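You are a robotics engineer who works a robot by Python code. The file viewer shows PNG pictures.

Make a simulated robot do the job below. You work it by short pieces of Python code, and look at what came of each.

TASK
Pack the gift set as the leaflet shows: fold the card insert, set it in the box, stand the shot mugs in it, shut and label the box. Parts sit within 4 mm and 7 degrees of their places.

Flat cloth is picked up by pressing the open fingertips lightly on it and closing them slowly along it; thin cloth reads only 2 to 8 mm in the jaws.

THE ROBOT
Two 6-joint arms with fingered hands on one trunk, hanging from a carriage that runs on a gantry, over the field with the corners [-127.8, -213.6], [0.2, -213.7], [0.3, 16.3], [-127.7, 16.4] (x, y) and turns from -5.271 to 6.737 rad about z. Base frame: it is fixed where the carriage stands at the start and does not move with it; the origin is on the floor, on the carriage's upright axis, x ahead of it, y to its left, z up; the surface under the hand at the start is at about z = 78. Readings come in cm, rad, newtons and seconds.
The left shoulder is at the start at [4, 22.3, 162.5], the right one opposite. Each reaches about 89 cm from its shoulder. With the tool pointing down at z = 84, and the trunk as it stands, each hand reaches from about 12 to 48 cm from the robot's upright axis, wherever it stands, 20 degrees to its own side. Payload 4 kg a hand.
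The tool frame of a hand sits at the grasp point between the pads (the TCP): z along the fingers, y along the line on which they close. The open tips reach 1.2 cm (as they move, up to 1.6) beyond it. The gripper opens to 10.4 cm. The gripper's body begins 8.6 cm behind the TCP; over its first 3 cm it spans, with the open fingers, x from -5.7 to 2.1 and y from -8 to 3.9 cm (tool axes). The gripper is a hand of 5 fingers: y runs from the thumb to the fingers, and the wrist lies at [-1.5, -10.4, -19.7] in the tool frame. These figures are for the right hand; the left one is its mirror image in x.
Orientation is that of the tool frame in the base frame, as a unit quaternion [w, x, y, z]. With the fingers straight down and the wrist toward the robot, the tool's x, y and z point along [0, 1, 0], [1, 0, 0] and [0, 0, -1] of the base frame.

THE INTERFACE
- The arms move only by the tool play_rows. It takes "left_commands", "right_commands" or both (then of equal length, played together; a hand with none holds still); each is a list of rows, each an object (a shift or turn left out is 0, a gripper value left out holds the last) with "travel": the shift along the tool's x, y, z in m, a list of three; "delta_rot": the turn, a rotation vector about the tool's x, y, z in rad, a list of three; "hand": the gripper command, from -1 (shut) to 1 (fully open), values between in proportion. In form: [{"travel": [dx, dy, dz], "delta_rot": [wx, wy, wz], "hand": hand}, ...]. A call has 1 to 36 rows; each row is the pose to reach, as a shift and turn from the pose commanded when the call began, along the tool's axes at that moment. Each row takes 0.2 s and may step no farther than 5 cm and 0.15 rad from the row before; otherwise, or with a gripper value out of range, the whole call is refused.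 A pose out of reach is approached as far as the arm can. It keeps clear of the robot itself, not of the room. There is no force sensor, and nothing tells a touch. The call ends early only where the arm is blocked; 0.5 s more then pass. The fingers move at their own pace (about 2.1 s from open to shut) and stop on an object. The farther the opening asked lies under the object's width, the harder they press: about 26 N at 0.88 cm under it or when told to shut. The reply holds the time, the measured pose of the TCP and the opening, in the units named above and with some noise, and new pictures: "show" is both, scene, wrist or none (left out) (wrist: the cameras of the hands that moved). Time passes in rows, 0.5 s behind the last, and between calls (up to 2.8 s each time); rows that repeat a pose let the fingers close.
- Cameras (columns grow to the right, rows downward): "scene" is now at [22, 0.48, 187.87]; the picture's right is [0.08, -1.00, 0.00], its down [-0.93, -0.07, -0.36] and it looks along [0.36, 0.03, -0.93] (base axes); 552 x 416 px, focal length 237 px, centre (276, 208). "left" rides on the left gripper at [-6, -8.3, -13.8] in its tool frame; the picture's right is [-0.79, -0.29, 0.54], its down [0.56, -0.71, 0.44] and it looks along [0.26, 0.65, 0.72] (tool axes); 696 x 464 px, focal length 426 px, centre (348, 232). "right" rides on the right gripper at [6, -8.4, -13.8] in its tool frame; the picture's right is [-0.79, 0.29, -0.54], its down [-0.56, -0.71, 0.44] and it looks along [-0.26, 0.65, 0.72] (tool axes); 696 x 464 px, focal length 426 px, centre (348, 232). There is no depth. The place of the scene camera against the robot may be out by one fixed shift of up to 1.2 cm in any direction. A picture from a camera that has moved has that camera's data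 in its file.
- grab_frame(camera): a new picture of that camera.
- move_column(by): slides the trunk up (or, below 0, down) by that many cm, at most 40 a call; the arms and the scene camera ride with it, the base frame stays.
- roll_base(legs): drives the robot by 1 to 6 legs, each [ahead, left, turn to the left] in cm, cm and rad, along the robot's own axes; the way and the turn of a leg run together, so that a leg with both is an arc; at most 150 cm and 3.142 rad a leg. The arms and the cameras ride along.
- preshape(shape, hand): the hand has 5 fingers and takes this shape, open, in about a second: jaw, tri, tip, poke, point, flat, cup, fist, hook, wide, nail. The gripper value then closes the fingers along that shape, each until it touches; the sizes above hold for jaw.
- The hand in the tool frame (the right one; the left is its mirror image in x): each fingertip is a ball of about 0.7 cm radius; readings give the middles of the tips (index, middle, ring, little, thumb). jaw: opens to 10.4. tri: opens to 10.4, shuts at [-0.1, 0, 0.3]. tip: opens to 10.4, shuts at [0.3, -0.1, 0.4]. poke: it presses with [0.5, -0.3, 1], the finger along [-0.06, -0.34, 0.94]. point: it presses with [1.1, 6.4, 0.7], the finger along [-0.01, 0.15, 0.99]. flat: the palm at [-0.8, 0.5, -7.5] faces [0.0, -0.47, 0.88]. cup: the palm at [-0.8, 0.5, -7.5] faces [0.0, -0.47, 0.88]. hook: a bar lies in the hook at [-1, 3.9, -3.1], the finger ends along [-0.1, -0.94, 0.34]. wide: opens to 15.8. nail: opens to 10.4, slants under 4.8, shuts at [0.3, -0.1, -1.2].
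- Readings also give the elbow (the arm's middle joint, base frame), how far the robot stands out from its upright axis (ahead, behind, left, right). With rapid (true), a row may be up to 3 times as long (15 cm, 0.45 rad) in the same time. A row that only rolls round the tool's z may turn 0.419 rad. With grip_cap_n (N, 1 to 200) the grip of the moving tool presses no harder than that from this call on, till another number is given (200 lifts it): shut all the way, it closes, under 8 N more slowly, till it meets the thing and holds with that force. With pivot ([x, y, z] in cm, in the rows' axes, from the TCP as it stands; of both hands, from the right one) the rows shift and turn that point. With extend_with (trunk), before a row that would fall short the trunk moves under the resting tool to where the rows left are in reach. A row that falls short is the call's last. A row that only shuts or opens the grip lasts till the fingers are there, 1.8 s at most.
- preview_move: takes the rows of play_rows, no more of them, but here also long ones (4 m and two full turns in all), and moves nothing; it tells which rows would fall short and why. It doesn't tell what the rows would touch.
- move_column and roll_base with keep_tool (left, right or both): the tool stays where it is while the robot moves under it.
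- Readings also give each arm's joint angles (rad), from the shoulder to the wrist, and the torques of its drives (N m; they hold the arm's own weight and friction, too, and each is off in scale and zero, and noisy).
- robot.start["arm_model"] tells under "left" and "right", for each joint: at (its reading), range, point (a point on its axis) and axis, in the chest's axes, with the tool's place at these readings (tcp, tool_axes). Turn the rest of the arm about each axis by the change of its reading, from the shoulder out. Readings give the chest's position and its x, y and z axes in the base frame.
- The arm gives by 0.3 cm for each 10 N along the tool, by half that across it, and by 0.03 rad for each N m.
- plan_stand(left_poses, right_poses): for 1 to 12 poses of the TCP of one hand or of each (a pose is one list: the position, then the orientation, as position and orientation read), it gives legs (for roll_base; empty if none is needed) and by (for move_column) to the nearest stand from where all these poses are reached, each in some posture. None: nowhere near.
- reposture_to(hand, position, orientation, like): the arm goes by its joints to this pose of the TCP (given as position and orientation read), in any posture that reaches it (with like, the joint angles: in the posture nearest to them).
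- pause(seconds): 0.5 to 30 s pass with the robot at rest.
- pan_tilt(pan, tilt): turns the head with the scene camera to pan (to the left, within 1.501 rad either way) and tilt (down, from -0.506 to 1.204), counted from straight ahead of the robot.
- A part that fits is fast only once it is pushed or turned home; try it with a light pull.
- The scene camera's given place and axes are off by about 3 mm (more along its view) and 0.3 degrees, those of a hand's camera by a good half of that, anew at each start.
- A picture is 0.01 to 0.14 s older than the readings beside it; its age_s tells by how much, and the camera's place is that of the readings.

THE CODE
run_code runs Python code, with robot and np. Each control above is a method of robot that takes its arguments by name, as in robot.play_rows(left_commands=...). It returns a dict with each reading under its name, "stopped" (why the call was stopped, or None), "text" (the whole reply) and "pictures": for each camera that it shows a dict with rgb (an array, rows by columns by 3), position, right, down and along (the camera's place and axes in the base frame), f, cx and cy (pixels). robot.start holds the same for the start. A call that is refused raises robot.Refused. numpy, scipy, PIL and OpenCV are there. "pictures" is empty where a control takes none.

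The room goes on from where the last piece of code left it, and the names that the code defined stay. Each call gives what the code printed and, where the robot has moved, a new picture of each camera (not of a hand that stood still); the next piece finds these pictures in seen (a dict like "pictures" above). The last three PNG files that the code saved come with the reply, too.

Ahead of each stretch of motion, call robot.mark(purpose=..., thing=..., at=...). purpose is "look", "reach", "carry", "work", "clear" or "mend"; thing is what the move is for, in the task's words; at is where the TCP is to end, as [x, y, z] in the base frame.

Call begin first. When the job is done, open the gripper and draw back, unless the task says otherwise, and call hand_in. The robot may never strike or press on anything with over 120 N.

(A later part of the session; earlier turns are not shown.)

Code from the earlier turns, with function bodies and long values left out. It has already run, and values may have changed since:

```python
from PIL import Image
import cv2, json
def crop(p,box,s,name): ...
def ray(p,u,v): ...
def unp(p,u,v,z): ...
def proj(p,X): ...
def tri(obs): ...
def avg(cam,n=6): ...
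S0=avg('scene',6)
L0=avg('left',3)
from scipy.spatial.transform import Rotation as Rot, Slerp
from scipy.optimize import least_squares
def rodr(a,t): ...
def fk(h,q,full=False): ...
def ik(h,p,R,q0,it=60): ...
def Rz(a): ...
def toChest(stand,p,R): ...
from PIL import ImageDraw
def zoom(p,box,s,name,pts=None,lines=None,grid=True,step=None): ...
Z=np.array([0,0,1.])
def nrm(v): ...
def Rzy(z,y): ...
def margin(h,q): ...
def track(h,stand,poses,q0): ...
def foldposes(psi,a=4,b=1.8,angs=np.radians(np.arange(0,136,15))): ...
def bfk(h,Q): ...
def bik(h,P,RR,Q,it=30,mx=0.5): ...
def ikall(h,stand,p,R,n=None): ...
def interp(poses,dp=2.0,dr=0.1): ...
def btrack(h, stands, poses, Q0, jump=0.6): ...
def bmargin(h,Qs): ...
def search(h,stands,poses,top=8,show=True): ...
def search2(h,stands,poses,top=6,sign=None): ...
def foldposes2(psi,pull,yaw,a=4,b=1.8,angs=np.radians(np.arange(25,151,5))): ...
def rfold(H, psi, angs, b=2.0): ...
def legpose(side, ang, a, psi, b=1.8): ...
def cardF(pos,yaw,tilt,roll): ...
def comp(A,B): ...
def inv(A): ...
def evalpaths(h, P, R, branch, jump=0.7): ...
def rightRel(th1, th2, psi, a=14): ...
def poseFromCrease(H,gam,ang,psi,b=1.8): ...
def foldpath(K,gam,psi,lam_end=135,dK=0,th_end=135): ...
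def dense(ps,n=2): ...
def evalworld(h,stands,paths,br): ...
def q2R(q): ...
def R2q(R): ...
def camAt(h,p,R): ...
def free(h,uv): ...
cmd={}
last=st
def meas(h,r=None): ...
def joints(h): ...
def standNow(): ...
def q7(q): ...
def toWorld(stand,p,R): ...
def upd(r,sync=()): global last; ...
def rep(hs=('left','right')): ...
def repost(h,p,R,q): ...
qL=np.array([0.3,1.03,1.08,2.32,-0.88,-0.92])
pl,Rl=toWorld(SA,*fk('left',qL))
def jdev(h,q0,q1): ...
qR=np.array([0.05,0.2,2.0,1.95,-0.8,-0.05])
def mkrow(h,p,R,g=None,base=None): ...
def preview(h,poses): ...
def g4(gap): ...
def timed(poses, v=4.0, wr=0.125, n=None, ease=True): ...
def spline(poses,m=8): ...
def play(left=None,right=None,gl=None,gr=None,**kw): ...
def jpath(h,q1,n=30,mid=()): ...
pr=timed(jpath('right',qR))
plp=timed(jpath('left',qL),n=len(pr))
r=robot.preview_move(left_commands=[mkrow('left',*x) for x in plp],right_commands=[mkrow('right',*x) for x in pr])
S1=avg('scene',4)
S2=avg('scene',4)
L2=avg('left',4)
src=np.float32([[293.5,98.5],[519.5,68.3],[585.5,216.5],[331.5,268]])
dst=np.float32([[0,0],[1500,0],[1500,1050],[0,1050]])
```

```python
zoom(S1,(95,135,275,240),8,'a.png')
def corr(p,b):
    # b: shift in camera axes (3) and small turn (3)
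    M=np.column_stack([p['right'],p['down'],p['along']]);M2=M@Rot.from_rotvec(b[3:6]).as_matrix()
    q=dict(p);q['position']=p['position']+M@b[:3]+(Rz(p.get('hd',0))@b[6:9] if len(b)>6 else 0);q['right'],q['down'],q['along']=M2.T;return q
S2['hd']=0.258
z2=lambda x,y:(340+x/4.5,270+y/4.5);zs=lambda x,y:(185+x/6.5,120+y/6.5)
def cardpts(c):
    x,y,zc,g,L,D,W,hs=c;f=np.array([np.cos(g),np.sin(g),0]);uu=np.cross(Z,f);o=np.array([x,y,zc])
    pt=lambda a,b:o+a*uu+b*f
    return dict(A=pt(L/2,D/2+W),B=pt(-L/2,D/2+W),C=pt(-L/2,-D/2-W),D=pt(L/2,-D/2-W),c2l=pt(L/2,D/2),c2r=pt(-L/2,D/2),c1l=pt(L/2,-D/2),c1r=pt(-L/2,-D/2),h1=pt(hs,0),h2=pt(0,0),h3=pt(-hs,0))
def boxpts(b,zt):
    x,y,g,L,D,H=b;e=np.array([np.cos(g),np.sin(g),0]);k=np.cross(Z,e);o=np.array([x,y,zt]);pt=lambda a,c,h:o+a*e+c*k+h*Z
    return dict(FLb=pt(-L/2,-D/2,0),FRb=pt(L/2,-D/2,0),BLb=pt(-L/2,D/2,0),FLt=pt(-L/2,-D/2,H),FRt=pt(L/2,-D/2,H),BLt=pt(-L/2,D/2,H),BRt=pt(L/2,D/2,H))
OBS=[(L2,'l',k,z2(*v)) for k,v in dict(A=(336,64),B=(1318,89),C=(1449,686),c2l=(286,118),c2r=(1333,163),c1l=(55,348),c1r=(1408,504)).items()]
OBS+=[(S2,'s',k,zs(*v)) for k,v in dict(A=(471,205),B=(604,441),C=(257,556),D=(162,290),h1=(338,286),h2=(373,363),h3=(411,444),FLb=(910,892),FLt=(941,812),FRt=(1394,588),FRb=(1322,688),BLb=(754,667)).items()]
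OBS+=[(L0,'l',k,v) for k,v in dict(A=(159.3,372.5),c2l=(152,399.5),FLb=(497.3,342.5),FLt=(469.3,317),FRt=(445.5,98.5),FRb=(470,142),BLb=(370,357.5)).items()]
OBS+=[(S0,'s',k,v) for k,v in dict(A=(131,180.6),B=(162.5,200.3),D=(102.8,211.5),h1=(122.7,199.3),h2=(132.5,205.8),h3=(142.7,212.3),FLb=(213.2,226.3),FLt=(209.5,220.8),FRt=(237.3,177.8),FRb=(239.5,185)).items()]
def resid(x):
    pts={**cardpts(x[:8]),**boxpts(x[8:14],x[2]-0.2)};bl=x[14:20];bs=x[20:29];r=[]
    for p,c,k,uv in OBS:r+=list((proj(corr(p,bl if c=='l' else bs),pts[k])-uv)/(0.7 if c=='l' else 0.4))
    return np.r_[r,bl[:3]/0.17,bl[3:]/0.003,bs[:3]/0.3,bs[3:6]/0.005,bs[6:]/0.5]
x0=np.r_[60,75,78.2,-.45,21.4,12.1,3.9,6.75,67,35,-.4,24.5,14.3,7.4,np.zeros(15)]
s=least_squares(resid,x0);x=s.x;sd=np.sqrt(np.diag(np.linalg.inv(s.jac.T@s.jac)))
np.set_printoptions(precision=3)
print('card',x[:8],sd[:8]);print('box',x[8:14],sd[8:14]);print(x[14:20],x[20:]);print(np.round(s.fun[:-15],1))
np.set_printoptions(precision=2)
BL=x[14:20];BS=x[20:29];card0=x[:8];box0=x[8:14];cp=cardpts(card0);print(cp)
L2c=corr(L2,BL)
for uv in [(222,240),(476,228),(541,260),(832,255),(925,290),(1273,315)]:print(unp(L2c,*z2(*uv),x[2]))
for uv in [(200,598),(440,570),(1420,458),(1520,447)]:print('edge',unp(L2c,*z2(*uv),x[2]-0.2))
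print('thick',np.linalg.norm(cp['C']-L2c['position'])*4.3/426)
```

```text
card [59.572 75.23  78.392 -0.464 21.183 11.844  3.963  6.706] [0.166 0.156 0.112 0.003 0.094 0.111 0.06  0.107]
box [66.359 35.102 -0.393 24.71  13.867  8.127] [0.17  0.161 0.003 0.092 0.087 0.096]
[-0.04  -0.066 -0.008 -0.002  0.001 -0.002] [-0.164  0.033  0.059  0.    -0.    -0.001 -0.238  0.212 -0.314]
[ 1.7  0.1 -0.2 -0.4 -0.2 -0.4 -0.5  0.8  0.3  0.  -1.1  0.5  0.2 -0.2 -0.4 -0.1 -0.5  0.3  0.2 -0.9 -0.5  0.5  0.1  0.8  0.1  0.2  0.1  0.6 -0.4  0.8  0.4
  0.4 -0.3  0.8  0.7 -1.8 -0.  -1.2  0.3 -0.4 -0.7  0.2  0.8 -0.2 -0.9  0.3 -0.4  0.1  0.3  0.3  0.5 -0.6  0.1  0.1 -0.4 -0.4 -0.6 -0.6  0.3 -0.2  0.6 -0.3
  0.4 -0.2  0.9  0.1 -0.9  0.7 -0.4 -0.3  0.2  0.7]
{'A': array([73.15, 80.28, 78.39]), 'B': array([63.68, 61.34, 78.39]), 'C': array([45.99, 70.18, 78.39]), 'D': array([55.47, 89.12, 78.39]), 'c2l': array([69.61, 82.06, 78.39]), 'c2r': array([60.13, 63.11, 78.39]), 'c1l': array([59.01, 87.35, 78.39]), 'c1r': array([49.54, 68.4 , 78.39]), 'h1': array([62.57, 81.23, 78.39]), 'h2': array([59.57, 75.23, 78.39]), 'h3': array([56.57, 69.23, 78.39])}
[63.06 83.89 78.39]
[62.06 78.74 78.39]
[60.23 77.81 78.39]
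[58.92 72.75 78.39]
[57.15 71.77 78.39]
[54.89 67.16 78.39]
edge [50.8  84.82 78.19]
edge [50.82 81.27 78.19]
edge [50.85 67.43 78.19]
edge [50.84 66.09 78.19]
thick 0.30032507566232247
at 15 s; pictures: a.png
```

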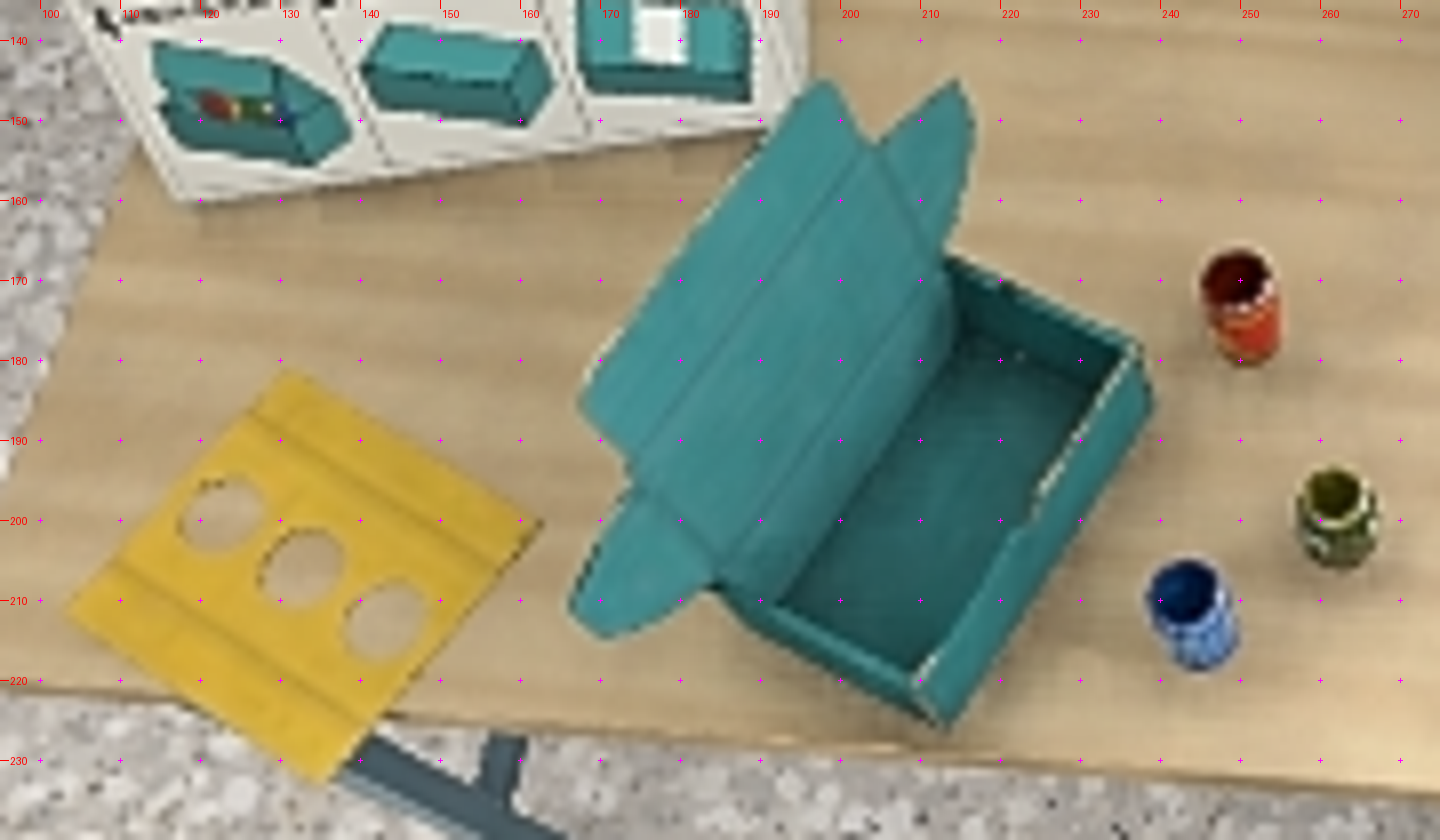

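```python
CL,DW,LW,TH,HS,HR=21.2,11.85,3.96,0.3,6.7,2.6
ZT=78.05;g0=card0[3];w=np.array([np.cos(g0),np.sin(g0),0]);u=np.cross(Z,w);Cc=np.r_[cp['C'][:2],ZT+TH/2]
def handpts(h,gap):
    s=gap/10.4;L=[]
    for xo,xs,dz in((1.1,.6,0),(-1,-1,0),(-3.1,-2.6,-.4),(-5.3,-4.6,-1.9)):
        x=xs+(xo-xs)*s
        ch=[(xo,2.3,-8.0,1.3),(xo,3.1+2.5*s,-3.6-s+dz*.6,1.1),(x,2.0+4.4*s,-1.4-.6*s+dz*.8,.95),(x,.7+5.15*s,.4+dz,.72)]
        for a,b in zip(ch[:-1],ch[1:]):L+=[np.array(a)*(1-t)+np.array(b)*t for t in(0,.5)]
        L.append(np.array(ch[-1]))
    ch=[(0.3,-3.5,-11,1.9),(0.3,-3.4-.9*s,-6.5,1.5),(0,-2.4-3.3*s,-2.4-.4*s,1.05),(0,-.8-5.15*s,.25,.75)]
    for a,b in zip(ch[:-1],ch[1:]):L+=[np.array(a)*(1-t)+np.array(b)*t for t in(0,.5)]
    L.append(np.array(ch[-1]))
    L+=[(0,0,-10.5,2.2),(-3.6,0,-10.5,2.2),(-.3,-3.5,-13,2.6),(-3.1,-3.5,-13,2.6),(-1.5,-7,-15.5,3.3),(-1.5,-10.4,-19.7,5.0),(6,-8.4,-13.8,2.0)]
    L=np.array(L,float)
    if h=='left':L[:,0]*=-1
    return L
def handW(h,pose,gap):
    L=handpts(h,gap);return L[:,:3]@pose[1].T+pose[0],L[:,3]
def drawhand(p,h,pose,gap,box,s,name):
    zoom(p,box,s,name,grid=False);im=Image.open(name);d=ImageDraw.Draw(im);P,r=handW(h,pose,gap)
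    for X,rr in zip(P,r):
        dist=(X-p['position'])@p['along']
        if dist>3:
            x,y=(proj(p,X)-box[:2])*s;q=rr*p['f']/dist*s;d.ellipse([x-q,y-q,x+q,y+q],outline=(255,0,0))
    im.save(name)
S2c=corr(S2,BS)
drawhand(S2c,'right',meas('right'),10.4,(350,215,530,416),5,'b.png');drawhand(S2c,'left',meas('left'),10.4,(40,120,210,230),7,'c.png')
AG,BG=4.5,1.8
def foldpath(K,gam,psi,lam_end=135,dK=0,th_end=138):
    f=np.array([np.cos(gam),np.sin(gam),0]);K=np.array([K[0],K[1],ZT+TH/2]);T=K+LW*f;r=np.radians;H0=Cc+LW*w+AG*u
    ps=[poseFromCrease(H0,g0,r(20),psi),poseFromCrease(H0+[0,0,9],g0,r(45),psi)]
    ps.append(poseFromCrease(T+17*(-np.cos(r(82))*f+np.sin(r(82))*Z),gam,r(82),psi))
    cr=lambda l,k=0:K+k*f+DW*(-np.cos(r(l))*f+np.sin(r(l))*Z)
    for l,hh,k in((105,105,0),(120,120,0),(lam_end,lam_end,0),(110,110,0),(80,95,0),(50,95,dK/2),(20,110,dK),(0,th_end,dK)):
        ps.append(poseFromCrease(cr(l,k),gam,r(hh),psi))
    return ps
rs=np.random.RandomState(2);N=1500;SN=standNow()
par=np.column_stack([rs.uniform(53,58,N),rs.uniform(62,74,N),rs.uniform(-1.3,-.5,N),rs.uniform(0.1,.5,N)])
paths=[dense(foldpath(p[:2],p[2],p[3])) for p in par]
m,Q=evalworld('left',[SN]*N,paths,np.array([[.4,.6,.8,2.6,-1.1,-2.3]]))
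for j in np.argsort(-m)[:10]:print('%.2f'%m[j],par[j],Q[j,0],Q[j,4],Q[j,10],Q[j,-1])
```

```text
0.23 [56.87 68.83 -1.12  0.26] [ 0.53  0.6   0.54  2.62 -1.22 -2.19] [ 1.13  0.37  0.94  0.99 -1.76 -1.39] [ 1.19 -0.14  0.5  -0.23 -1.54 -1.43] [ 1.03  0.16  0.54 -0.11 -1.38 -1.67]
0.23 [56.99 67.91 -1.09  0.25] [ 0.55  0.6   0.51  2.6  -1.25 -2.19] [ 1.1   0.36  1.    0.99 -1.76 -1.33] [ 1.26 -0.15  0.37 -0.23 -1.49 -1.36] [ 1.02  0.14  0.57 -0.12 -1.41 -1.62]
0.22 [57.74 69.16 -1.13  0.28] [ 0.5   0.61  0.59  2.64 -1.19 -2.2 ] [ 1.17  0.36  0.86  0.97 -1.74 -1.45] [ 1.22 -0.14  0.44 -0.23 -1.49 -1.45] [ 1.09  0.16  0.42 -0.11 -1.3  -1.69]
0.22 [54.49 70.98 -1.05  0.28] [ 0.49  0.61  0.6   2.64 -1.18 -2.2 ] [ 1.03  0.45  1.11  1.06 -1.75 -1.3 ] [ 1.12 -0.1   0.65 -0.23 -1.6  -1.43] [ 0.92  0.21  0.74 -0.07 -1.47 -1.65]
0.22 [55.   66.62 -0.91  0.28] [ 0.49  0.61  0.6   2.65 -1.18 -2.2 ] [ 0.9   0.39  1.38  0.97 -1.69 -1.05] [ 1.28 -0.16  0.32 -0.27 -1.47 -1.19] [ 0.83  0.13  0.92 -0.14 -1.59 -1.46]
0.22 [53.2  73.49 -1.01  0.25] [ 0.55  0.6   0.51  2.61 -1.24 -2.19] [ 1.06  0.49  1.03  1.07 -1.76 -1.32] [ 1.16 -0.05  0.58 -0.2  -1.59 -1.41] [ 0.96  0.25  0.66 -0.05 -1.45 -1.63]
0.22 [57.66 68.92 -1.1   0.26] [ 0.53  0.6   0.54  2.62 -1.22 -2.19] [ 1.17  0.36  0.88  0.97 -1.74 -1.41] [ 1.31 -0.14  0.25 -0.22 -1.41 -1.39] [ 1.1   0.15  0.4  -0.12 -1.31 -1.65]
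0.22 [54.27 70.41 -0.93  0.28] [ 0.49  0.61  0.6   2.65 -1.18 -2.2 ] [ 0.95  0.45  1.26  1.03 -1.69 -1.15] [ 1.24 -0.1   0.4  -0.24 -1.49 -1.28] [ 0.88  0.2   0.82 -0.09 -1.53 -1.52]
0.21 [54.78 70.02 -1.01  0.29] [ 0.48  0.61  0.61  2.65 -1.17 -2.21] [ 0.99  0.44  1.18  1.04 -1.73 -1.24] [ 1.15 -0.12  0.59 -0.24 -1.57 -1.38] [ 0.9   0.19  0.79 -0.08 -1.49 -1.61]
0.21 [56.47 67.8  -1.01  0.29] [ 0.48  0.61  0.62  2.66 -1.16 -2.21] [ 1.    0.38  1.19  0.99 -1.71 -1.22] [ 1.24 -0.15  0.38 -0.25 -1.47 -1.32] [ 0.92  0.15  0.75 -0.12 -1.48 -1.57]
at 15 s; pictures: b.png, c.png
```

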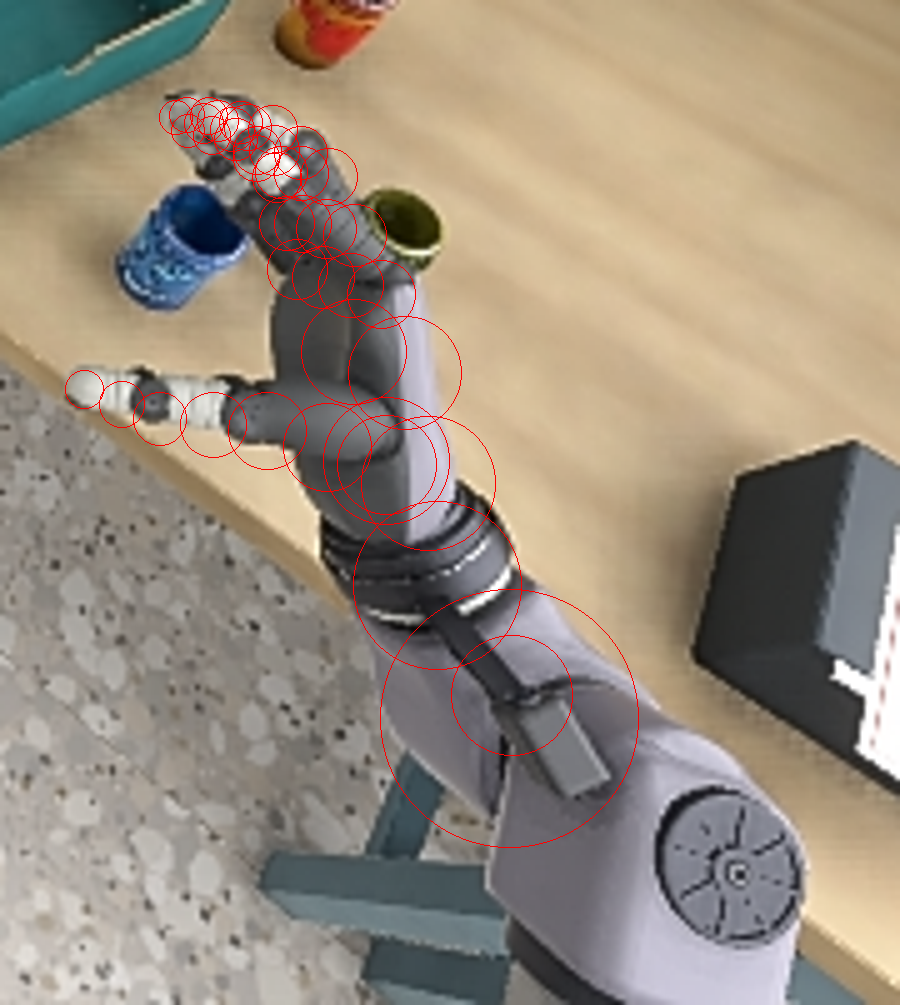

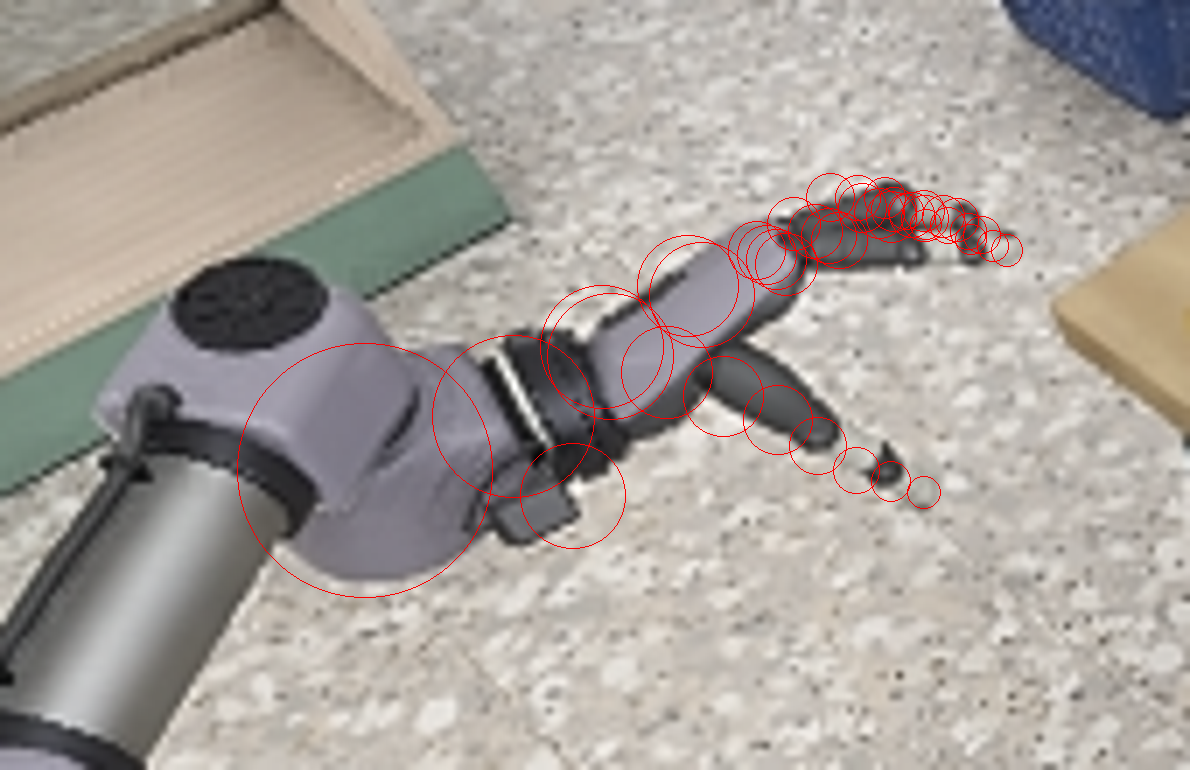

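```python
def check(h,poses,show=True):
    Qs,fail=btrack(h,[standNow()],poses,[joints(h)],jump=0.9)
    if show:print(h,'rows',len(poses),'fail',fail[0],'margin %.2f'%bmargin(h,Qs).min(),'maxstep %.2f'%(np.abs(np.diff(Qs[:,0],axis=0)).max() if len(poses)>1 else 0),'qend',Qs[-1,0])
    return fail[0]<0
def boxdist(P,c,R,hs):
    d=np.abs((P-c)@R)-hs;return np.linalg.norm(np.maximum(d,0),axis=1)+np.minimum(d.max(1),0)
TABLE=(np.array([50.7+30,32,ZT-1.6]),np.eye(3),np.array([30,63,1.6]))
def clear(h,poses,gaps,obs):
    gaps=np.broadcast_to(gaps,len(poses));out=[]
    for ps,g in zip(poses,gaps):
        P,r=handW(h,ps,g);out.append(min((boxdist(P,*o)-r).min() for o in obs))
    return np.array(out)
PSI=0.27
CARD0=(np.r_[card0[:2],ZT+.15],np.column_stack([w,u,Z]),np.array([DW/2+LW,CL/2,.15]))
H0=Cc+LW*w+AG*u
G=poseFromCrease(H0,g0,np.radians(20),PSI,BG);G=(G[0]-[0,0,0.3],G[1])
pre=(G[0]+[-5,2,0.3],G[1]);mid=((cmd['left'][0]+pre[0])/2+[-1,0,0],Slerp([0,1],Rot.from_matrix([cmd['left'][1],G[1]]))(0.6).as_matrix())
path=timed(spline([cmd['left'],mid,pre,G]),v=2.2,wr=0.1);n=len(path)
gaps=np.interp(np.arange(n),[0,n-4],[9.5,3.2])
check('left',path);print(G[0]);print(clear('left',path,np.minimum(gaps+1.5,10.4),[TABLE]),clear('left',path,gaps,[CARD0]),clear('left',[G],0.3,[TABLE]))
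```

```text
left rows 12 fail -1 margin 0.08 maxstep 0.19 qend [ 0.53  0.6   0.53  2.62 -1.23 -2.21]
[49.73 73.34 78.64]
[12.69 12.45 11.85 11.11 10.33  9.32  7.84  6.26  4.67  3.28  1.72  0.94] [14.09 13.48 12.13 10.74  9.41  8.02  6.24  4.1   2.16  1.32  0.98  0.86] [0.27]
at 15 s; pictures: none, as the robot has not moved
```

```python
pre=(G[0]+[-4.5,0.8,0.6],Slerp([0,1],Rot.from_matrix([cmd['left'][1],G[1]]))(0.85).as_matrix())
mid=((cmd['left'][0]+pre[0])/2,Slerp([0,1],Rot.from_matrix([cmd['left'][1],G[1]]))(0.42).as_matrix())
path=timed(spline([cmd['left'],mid,pre,G]),v=2.2,wr=0.1);n=len(path)
gaps=np.interp(np.arange(n),[0,n-4],[9.0,3.2])
if check('left',path):
    print(clear('left',path,gaps,[CARD0,TABLE]))
    robot.mark(purpose='reach',thing='card insert',at=G[0].tolist())
    play(left=path,gl=g4(gaps));rep(['left']);print(last['left_fingertips'])
    L3=avg('left',2);S3=avg('scene',3);S3['hd']=standNow()[2]
    cpl=[[cp[k] for k in('A','B','C','D','A')],[cp['c1l'],cp['c1r']]]
    zoom(corr(L3,BL),(200,150,696,464),3,'a.png',lines=cpl,grid=False)
    zoom(corr(S3,BS),(170,135,290,230),10,'b.png',lines=cpl,grid=False)
```

```text
left rows 11 fail -1 margin 0.12 maxstep 0.17 qend [ 0.53  0.6   0.53  2.62 -1.23 -2.21]
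[12.25 11.36 10.26  8.67  6.94  5.45  4.05  2.25  1.11  0.97  0.71]
t 17.9 stand [ -0.18  16.26   0.26 117.03]
left [49.6  73.33 78.63] z [ 0.93 -0.17 -0.33] y [ 0.31 -0.16  0.94] gap 3.03 q [ 0.53  0.6   0.53  2.62 -1.23 -2.21] err [-0.13 -0.01 -0.01] [0.004, 0.001, -0.0]
[[-0.76, 2.32, 0.45], [1.04, 2.37, 0.4], [2.82, 2.44, 0.02], [4.82, 2.43, -1.11], [0.05, -2.33, 0.33]]
at 18 s; pictures: scene, left, a.png, b.png
```

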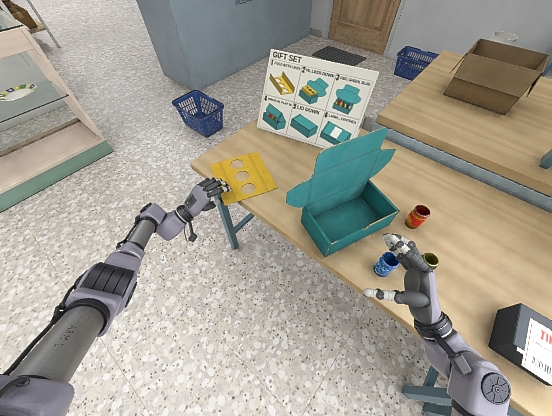

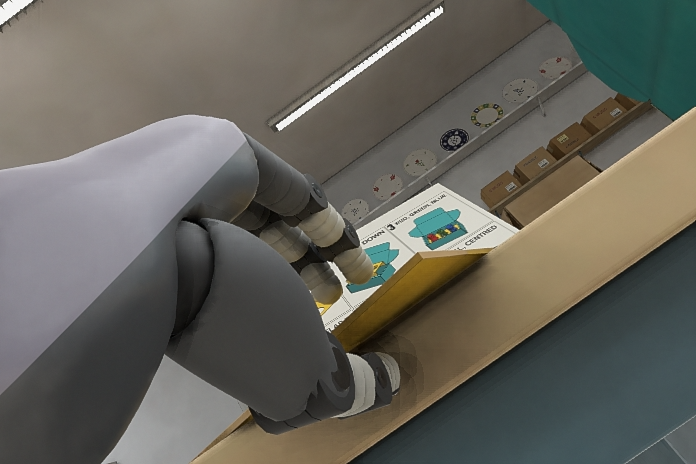

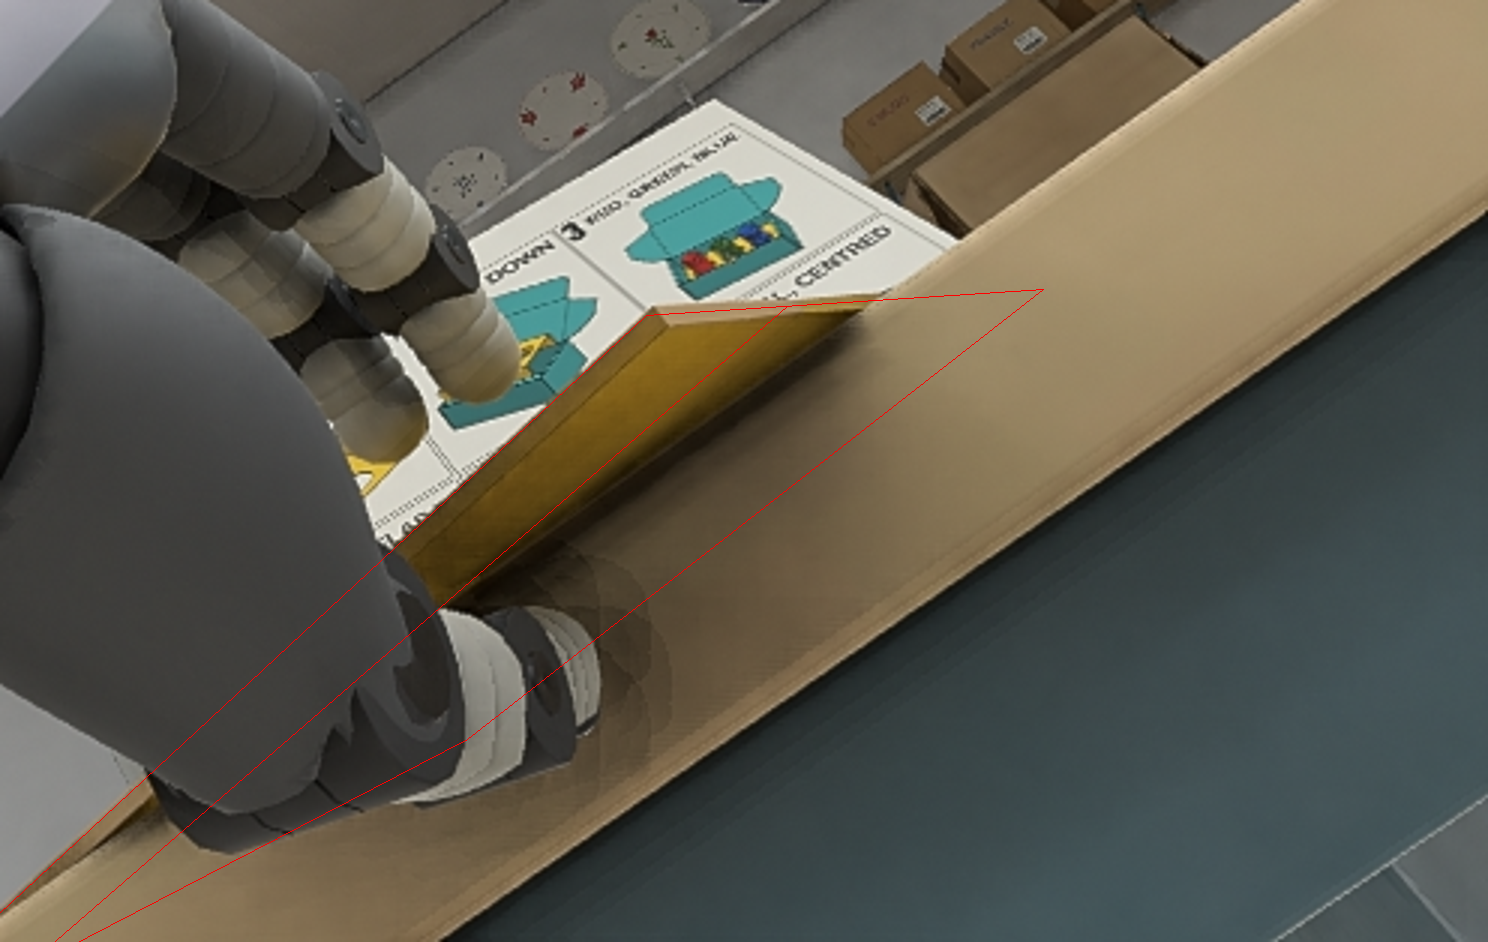

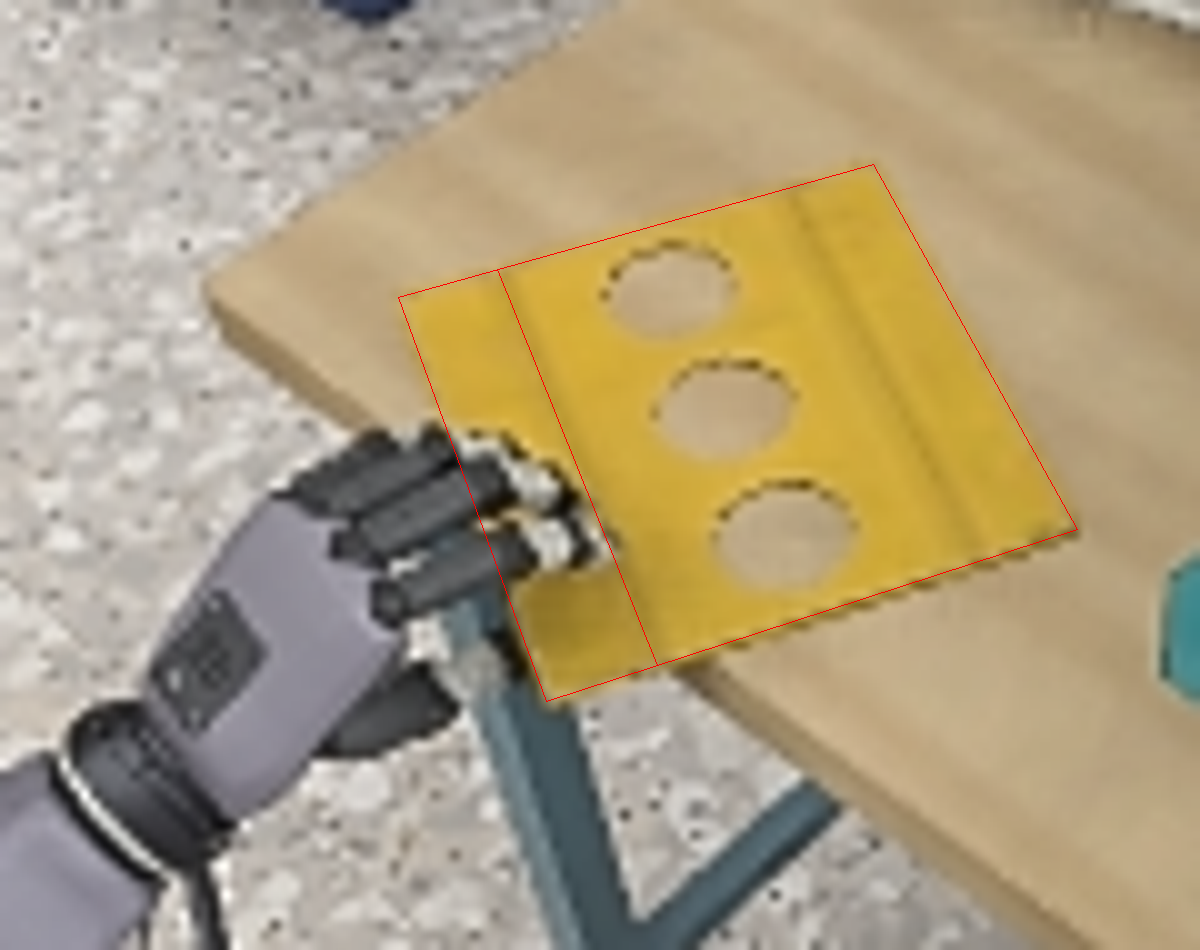

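```python
G2=(G[0]+[0,0,0.15],G[1])
play(left=[G,G2,G2],gl=-1);rep(['left']);print(last['left_fingertips'])
def look(cams=('scene','left'),n=2):
    o=[]
    for c in cams:
        p=avg(c,n)
        if c=='scene':p['hd']=standNow()[2];p=corr(p,BS)
        elif c=='left':p=corr(p,BL)
        else:p=corr(p,BR)
        o.append(p)
    return o
BR=np.zeros(6)
S,L=look()
zoom(L,(200,150,696,464),3,'a.png',grid=False);zoom(S,(170,135,290,230),10,'b.png',lines=cpl,grid=False)
```

```text
t 19.6 stand [ -0.14  16.27   0.26 117.03]
left [49.68 73.36 78.67] z [ 0.93 -0.17 -0.33] y [ 0.3  -0.16  0.94] gap 0.0 q [ 0.52  0.6   0.55  2.63 -1.22 -2.2 ] err [-0.05  0.02 -0.12] [0.004, -0.002, -0.001]
[[-0.58, 0.66, 0.37], [1.04, 0.46, 0.27], [2.56, 0.27, 0.18], [4.36, 0.15, -1.15], [0.04, -0.63, 0.21]]
at 20 s; pictures: scene, left, a.png, b.png
```

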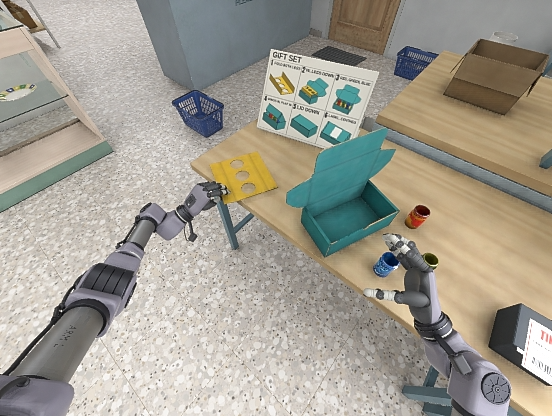

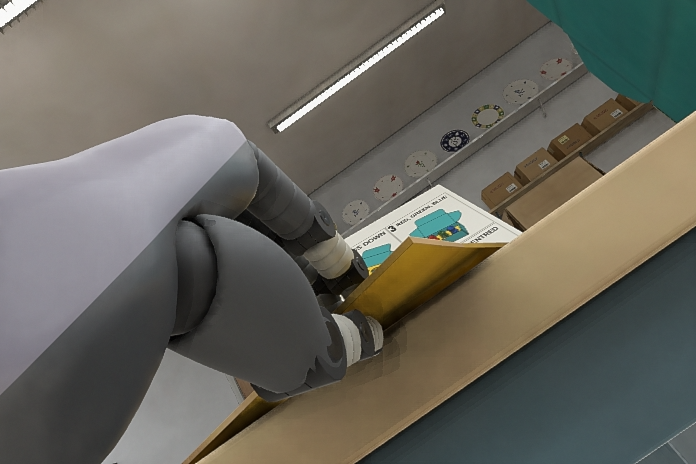

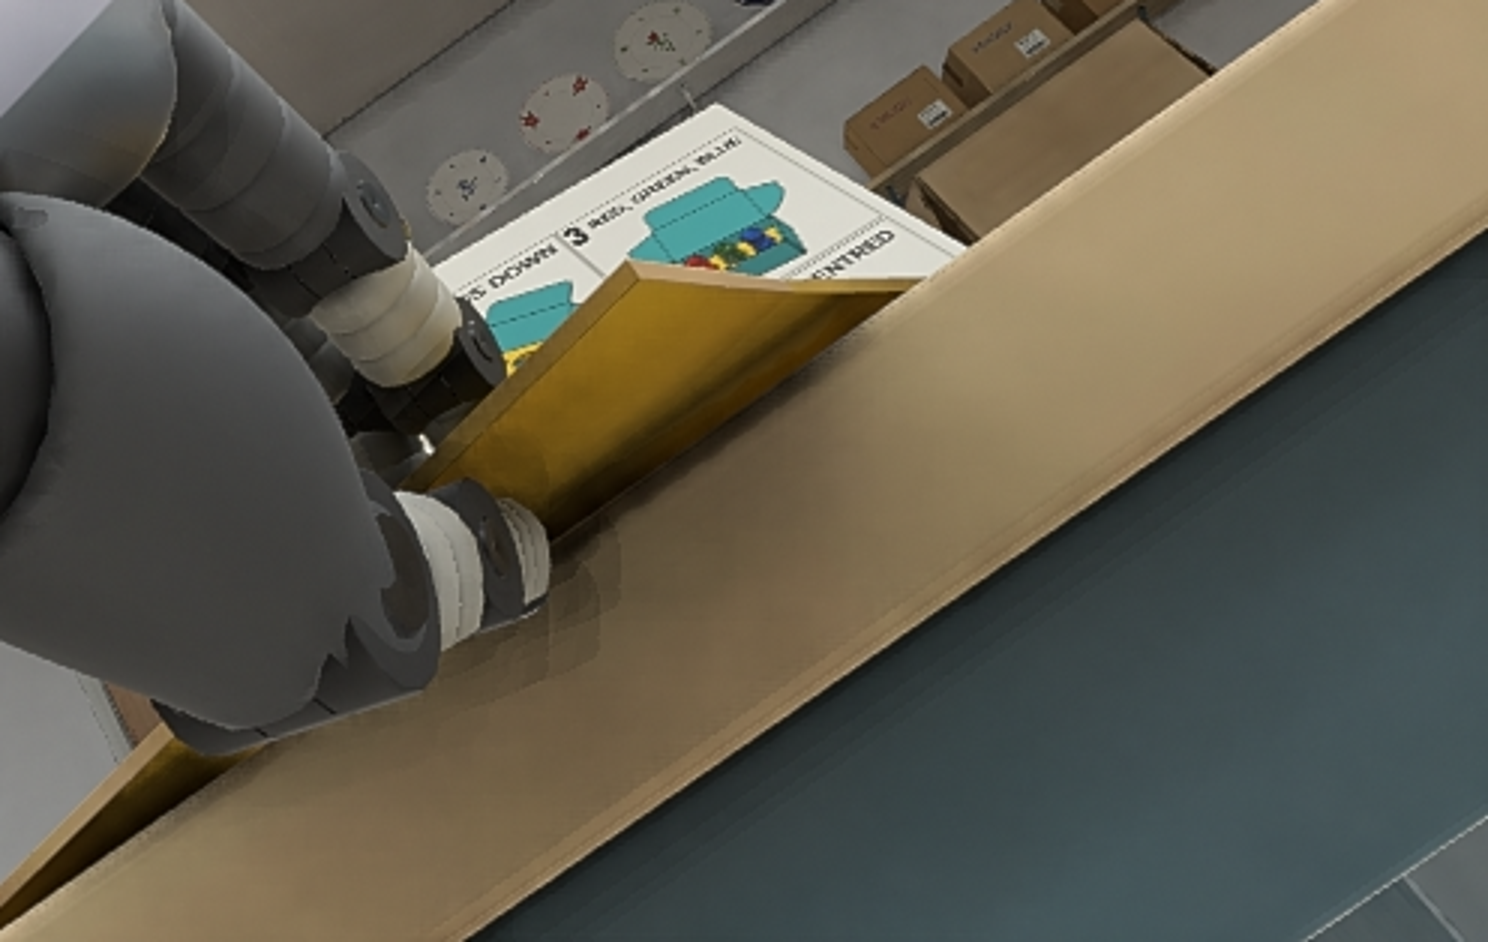

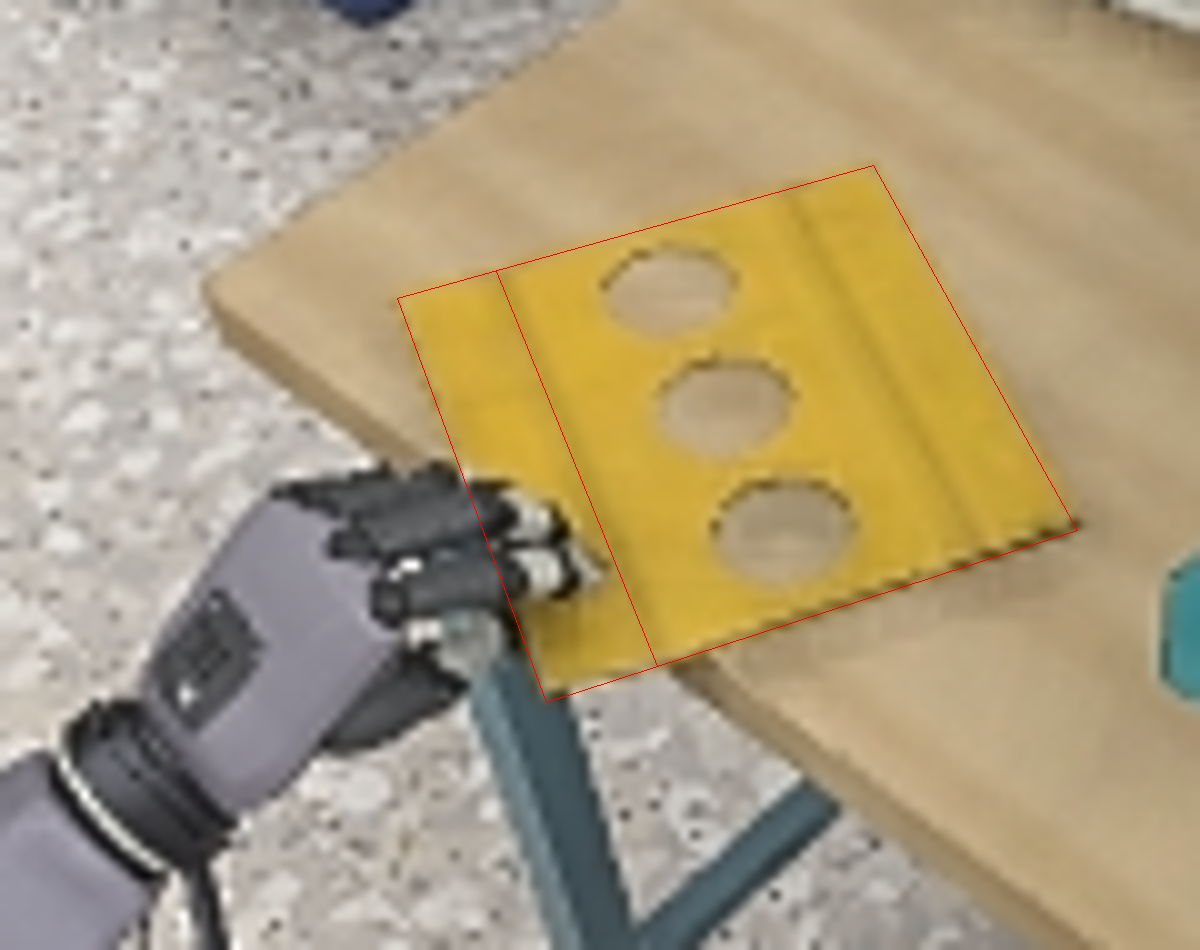

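```python
r_=np.radians
GAM=-1.1;fv=np.array([np.cos(GAM),np.sin(GAM),0]);K=np.array([56.5,68.8,ZT+TH/2]);T=K+LW*fv
Hh=T+(DW+LW)*(-np.cos(r_(82))*fv+np.sin(r_(82))*Z)+[0,0,2.2]
wp=[cmd['left'],poseFromCrease(H0+[-0.3,0,6.5],g0-0.03,r_(24),PSI),poseFromCrease(H0*.6+Hh*.4+[0,0,7.6],g0*.55+GAM*.45,r_(50),PSI),poseFromCrease(Hh,GAM,r_(82),PSI)]
path=timed(spline(wp),v=2.5,wr=0.1)
def flatcard(pose):
    Fc=comp(pose,inv(legpose(-1,0,AG,PSI,BG)))
    return [Fc[0]+Fc[1]@np.array([a*(DW/2+LW),b*CL/2,0]) for a,b in((1,-1),(1,1))]
print(np.array([np.r_[tuple(flatcard(p))] for p in path]))
if check('left',path):
    robot.mark(purpose='work',thing='card insert',at=path[-1][0].tolist())
    play(left=path);rep(['left']);print(last['left_fingertips'])
def cardlines(Fc,t1,t2,side=0):
    def pt(a,b,n=0):return Fc[0]+Fc[1]@np.array([a,b,n+side*TH/2])
    prof=[(-DW/2-LW*np.cos(t1),LW*np.sin(t1)),(-DW/2,0),(DW/2,0),(DW/2+LW*np.cos(t2),LW*np.sin(t2))]
    Ls=[[pt(a,b,n) for a,n in prof] for b in(-CL/2,CL/2)]+[[pt(a,-CL/2,n),pt(a,CL/2,n)] for a,n in prof]
    Ls+=[[pt(HR*np.cos(t),k*HS+HR*np.sin(t)) for t in np.linspace(0,2*np.pi,13)] for k in(-1,0,1)]
    return Ls
S,L=look();Fc=comp(meas('left'),inv(legpose(-1,0,AG,PSI,BG)))
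zoom(L,(200,50,696,464),3,'a.png',lines=cardlines(Fc,0,0));zoom(S,(170,70,320,220),8,'b.png',lines=cardlines(Fc,0,0))
```

```text
[[62.69 61.75 73.39 72.22 80.69 73.39]
 [62.43 61.73 75.09 72.07 80.61 75.09]
 [62.14 61.69 77.11 71.96 80.48 77.1 ]
 [61.63 61.55 78.75 71.87 80.11 78.76]
 [61.03 61.15 79.86 72.03 79.28 79.91]
 [60.47 60.71 80.48 72.29 78.3  80.55]
 [59.87 60.36 80.81 72.52 77.38 80.87]
 [59.21 60.15 80.94 72.65 76.54 80.97]
 [58.46 60.11 80.88 72.68 75.83 80.88]
 [57.66 60.24 80.7  72.63 75.26 80.71]
 [56.93 60.5  80.59 72.63 74.76 80.66]
 [56.29 60.87 80.56 72.68 74.31 80.72]
 [55.73 61.34 80.56 72.8  73.91 80.8 ]
 [55.25 61.88 80.55 72.94 73.55 80.84]
 [54.8  62.47 80.51 73.08 73.21 80.75]
 [54.44 62.99 80.44 73.16 72.95 80.54]
 [54.29 63.23 80.4  73.18 72.85 80.4 ]]
left rows 17 fail -1 margin 0.21 maxstep 0.19 qend [ 1.11  0.38  1.02  1.01 -1.77 -1.34]
t 23.5 stand [ -0.13  16.27   0.26 117.03]
left [57.09 67.46 98.26] z [ 0.29  0.   -0.96] y [ 0.45 -0.88  0.14] gap 0.0 q [ 1.11  0.38  1.02  1.   -1.78 -1.33] err [-0.07 -0.04  0.06] [0.0, 0.006, 0.003]
[[-0.58, 0.68, 0.38], [1.03, 0.47, 0.36], [2.62, 0.15, 0.01], [4.36, 0.15, -1.15], [-0.04, -0.61, 0.25]]
at 24 s; pictures: scene, left, a.png, b.png
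```

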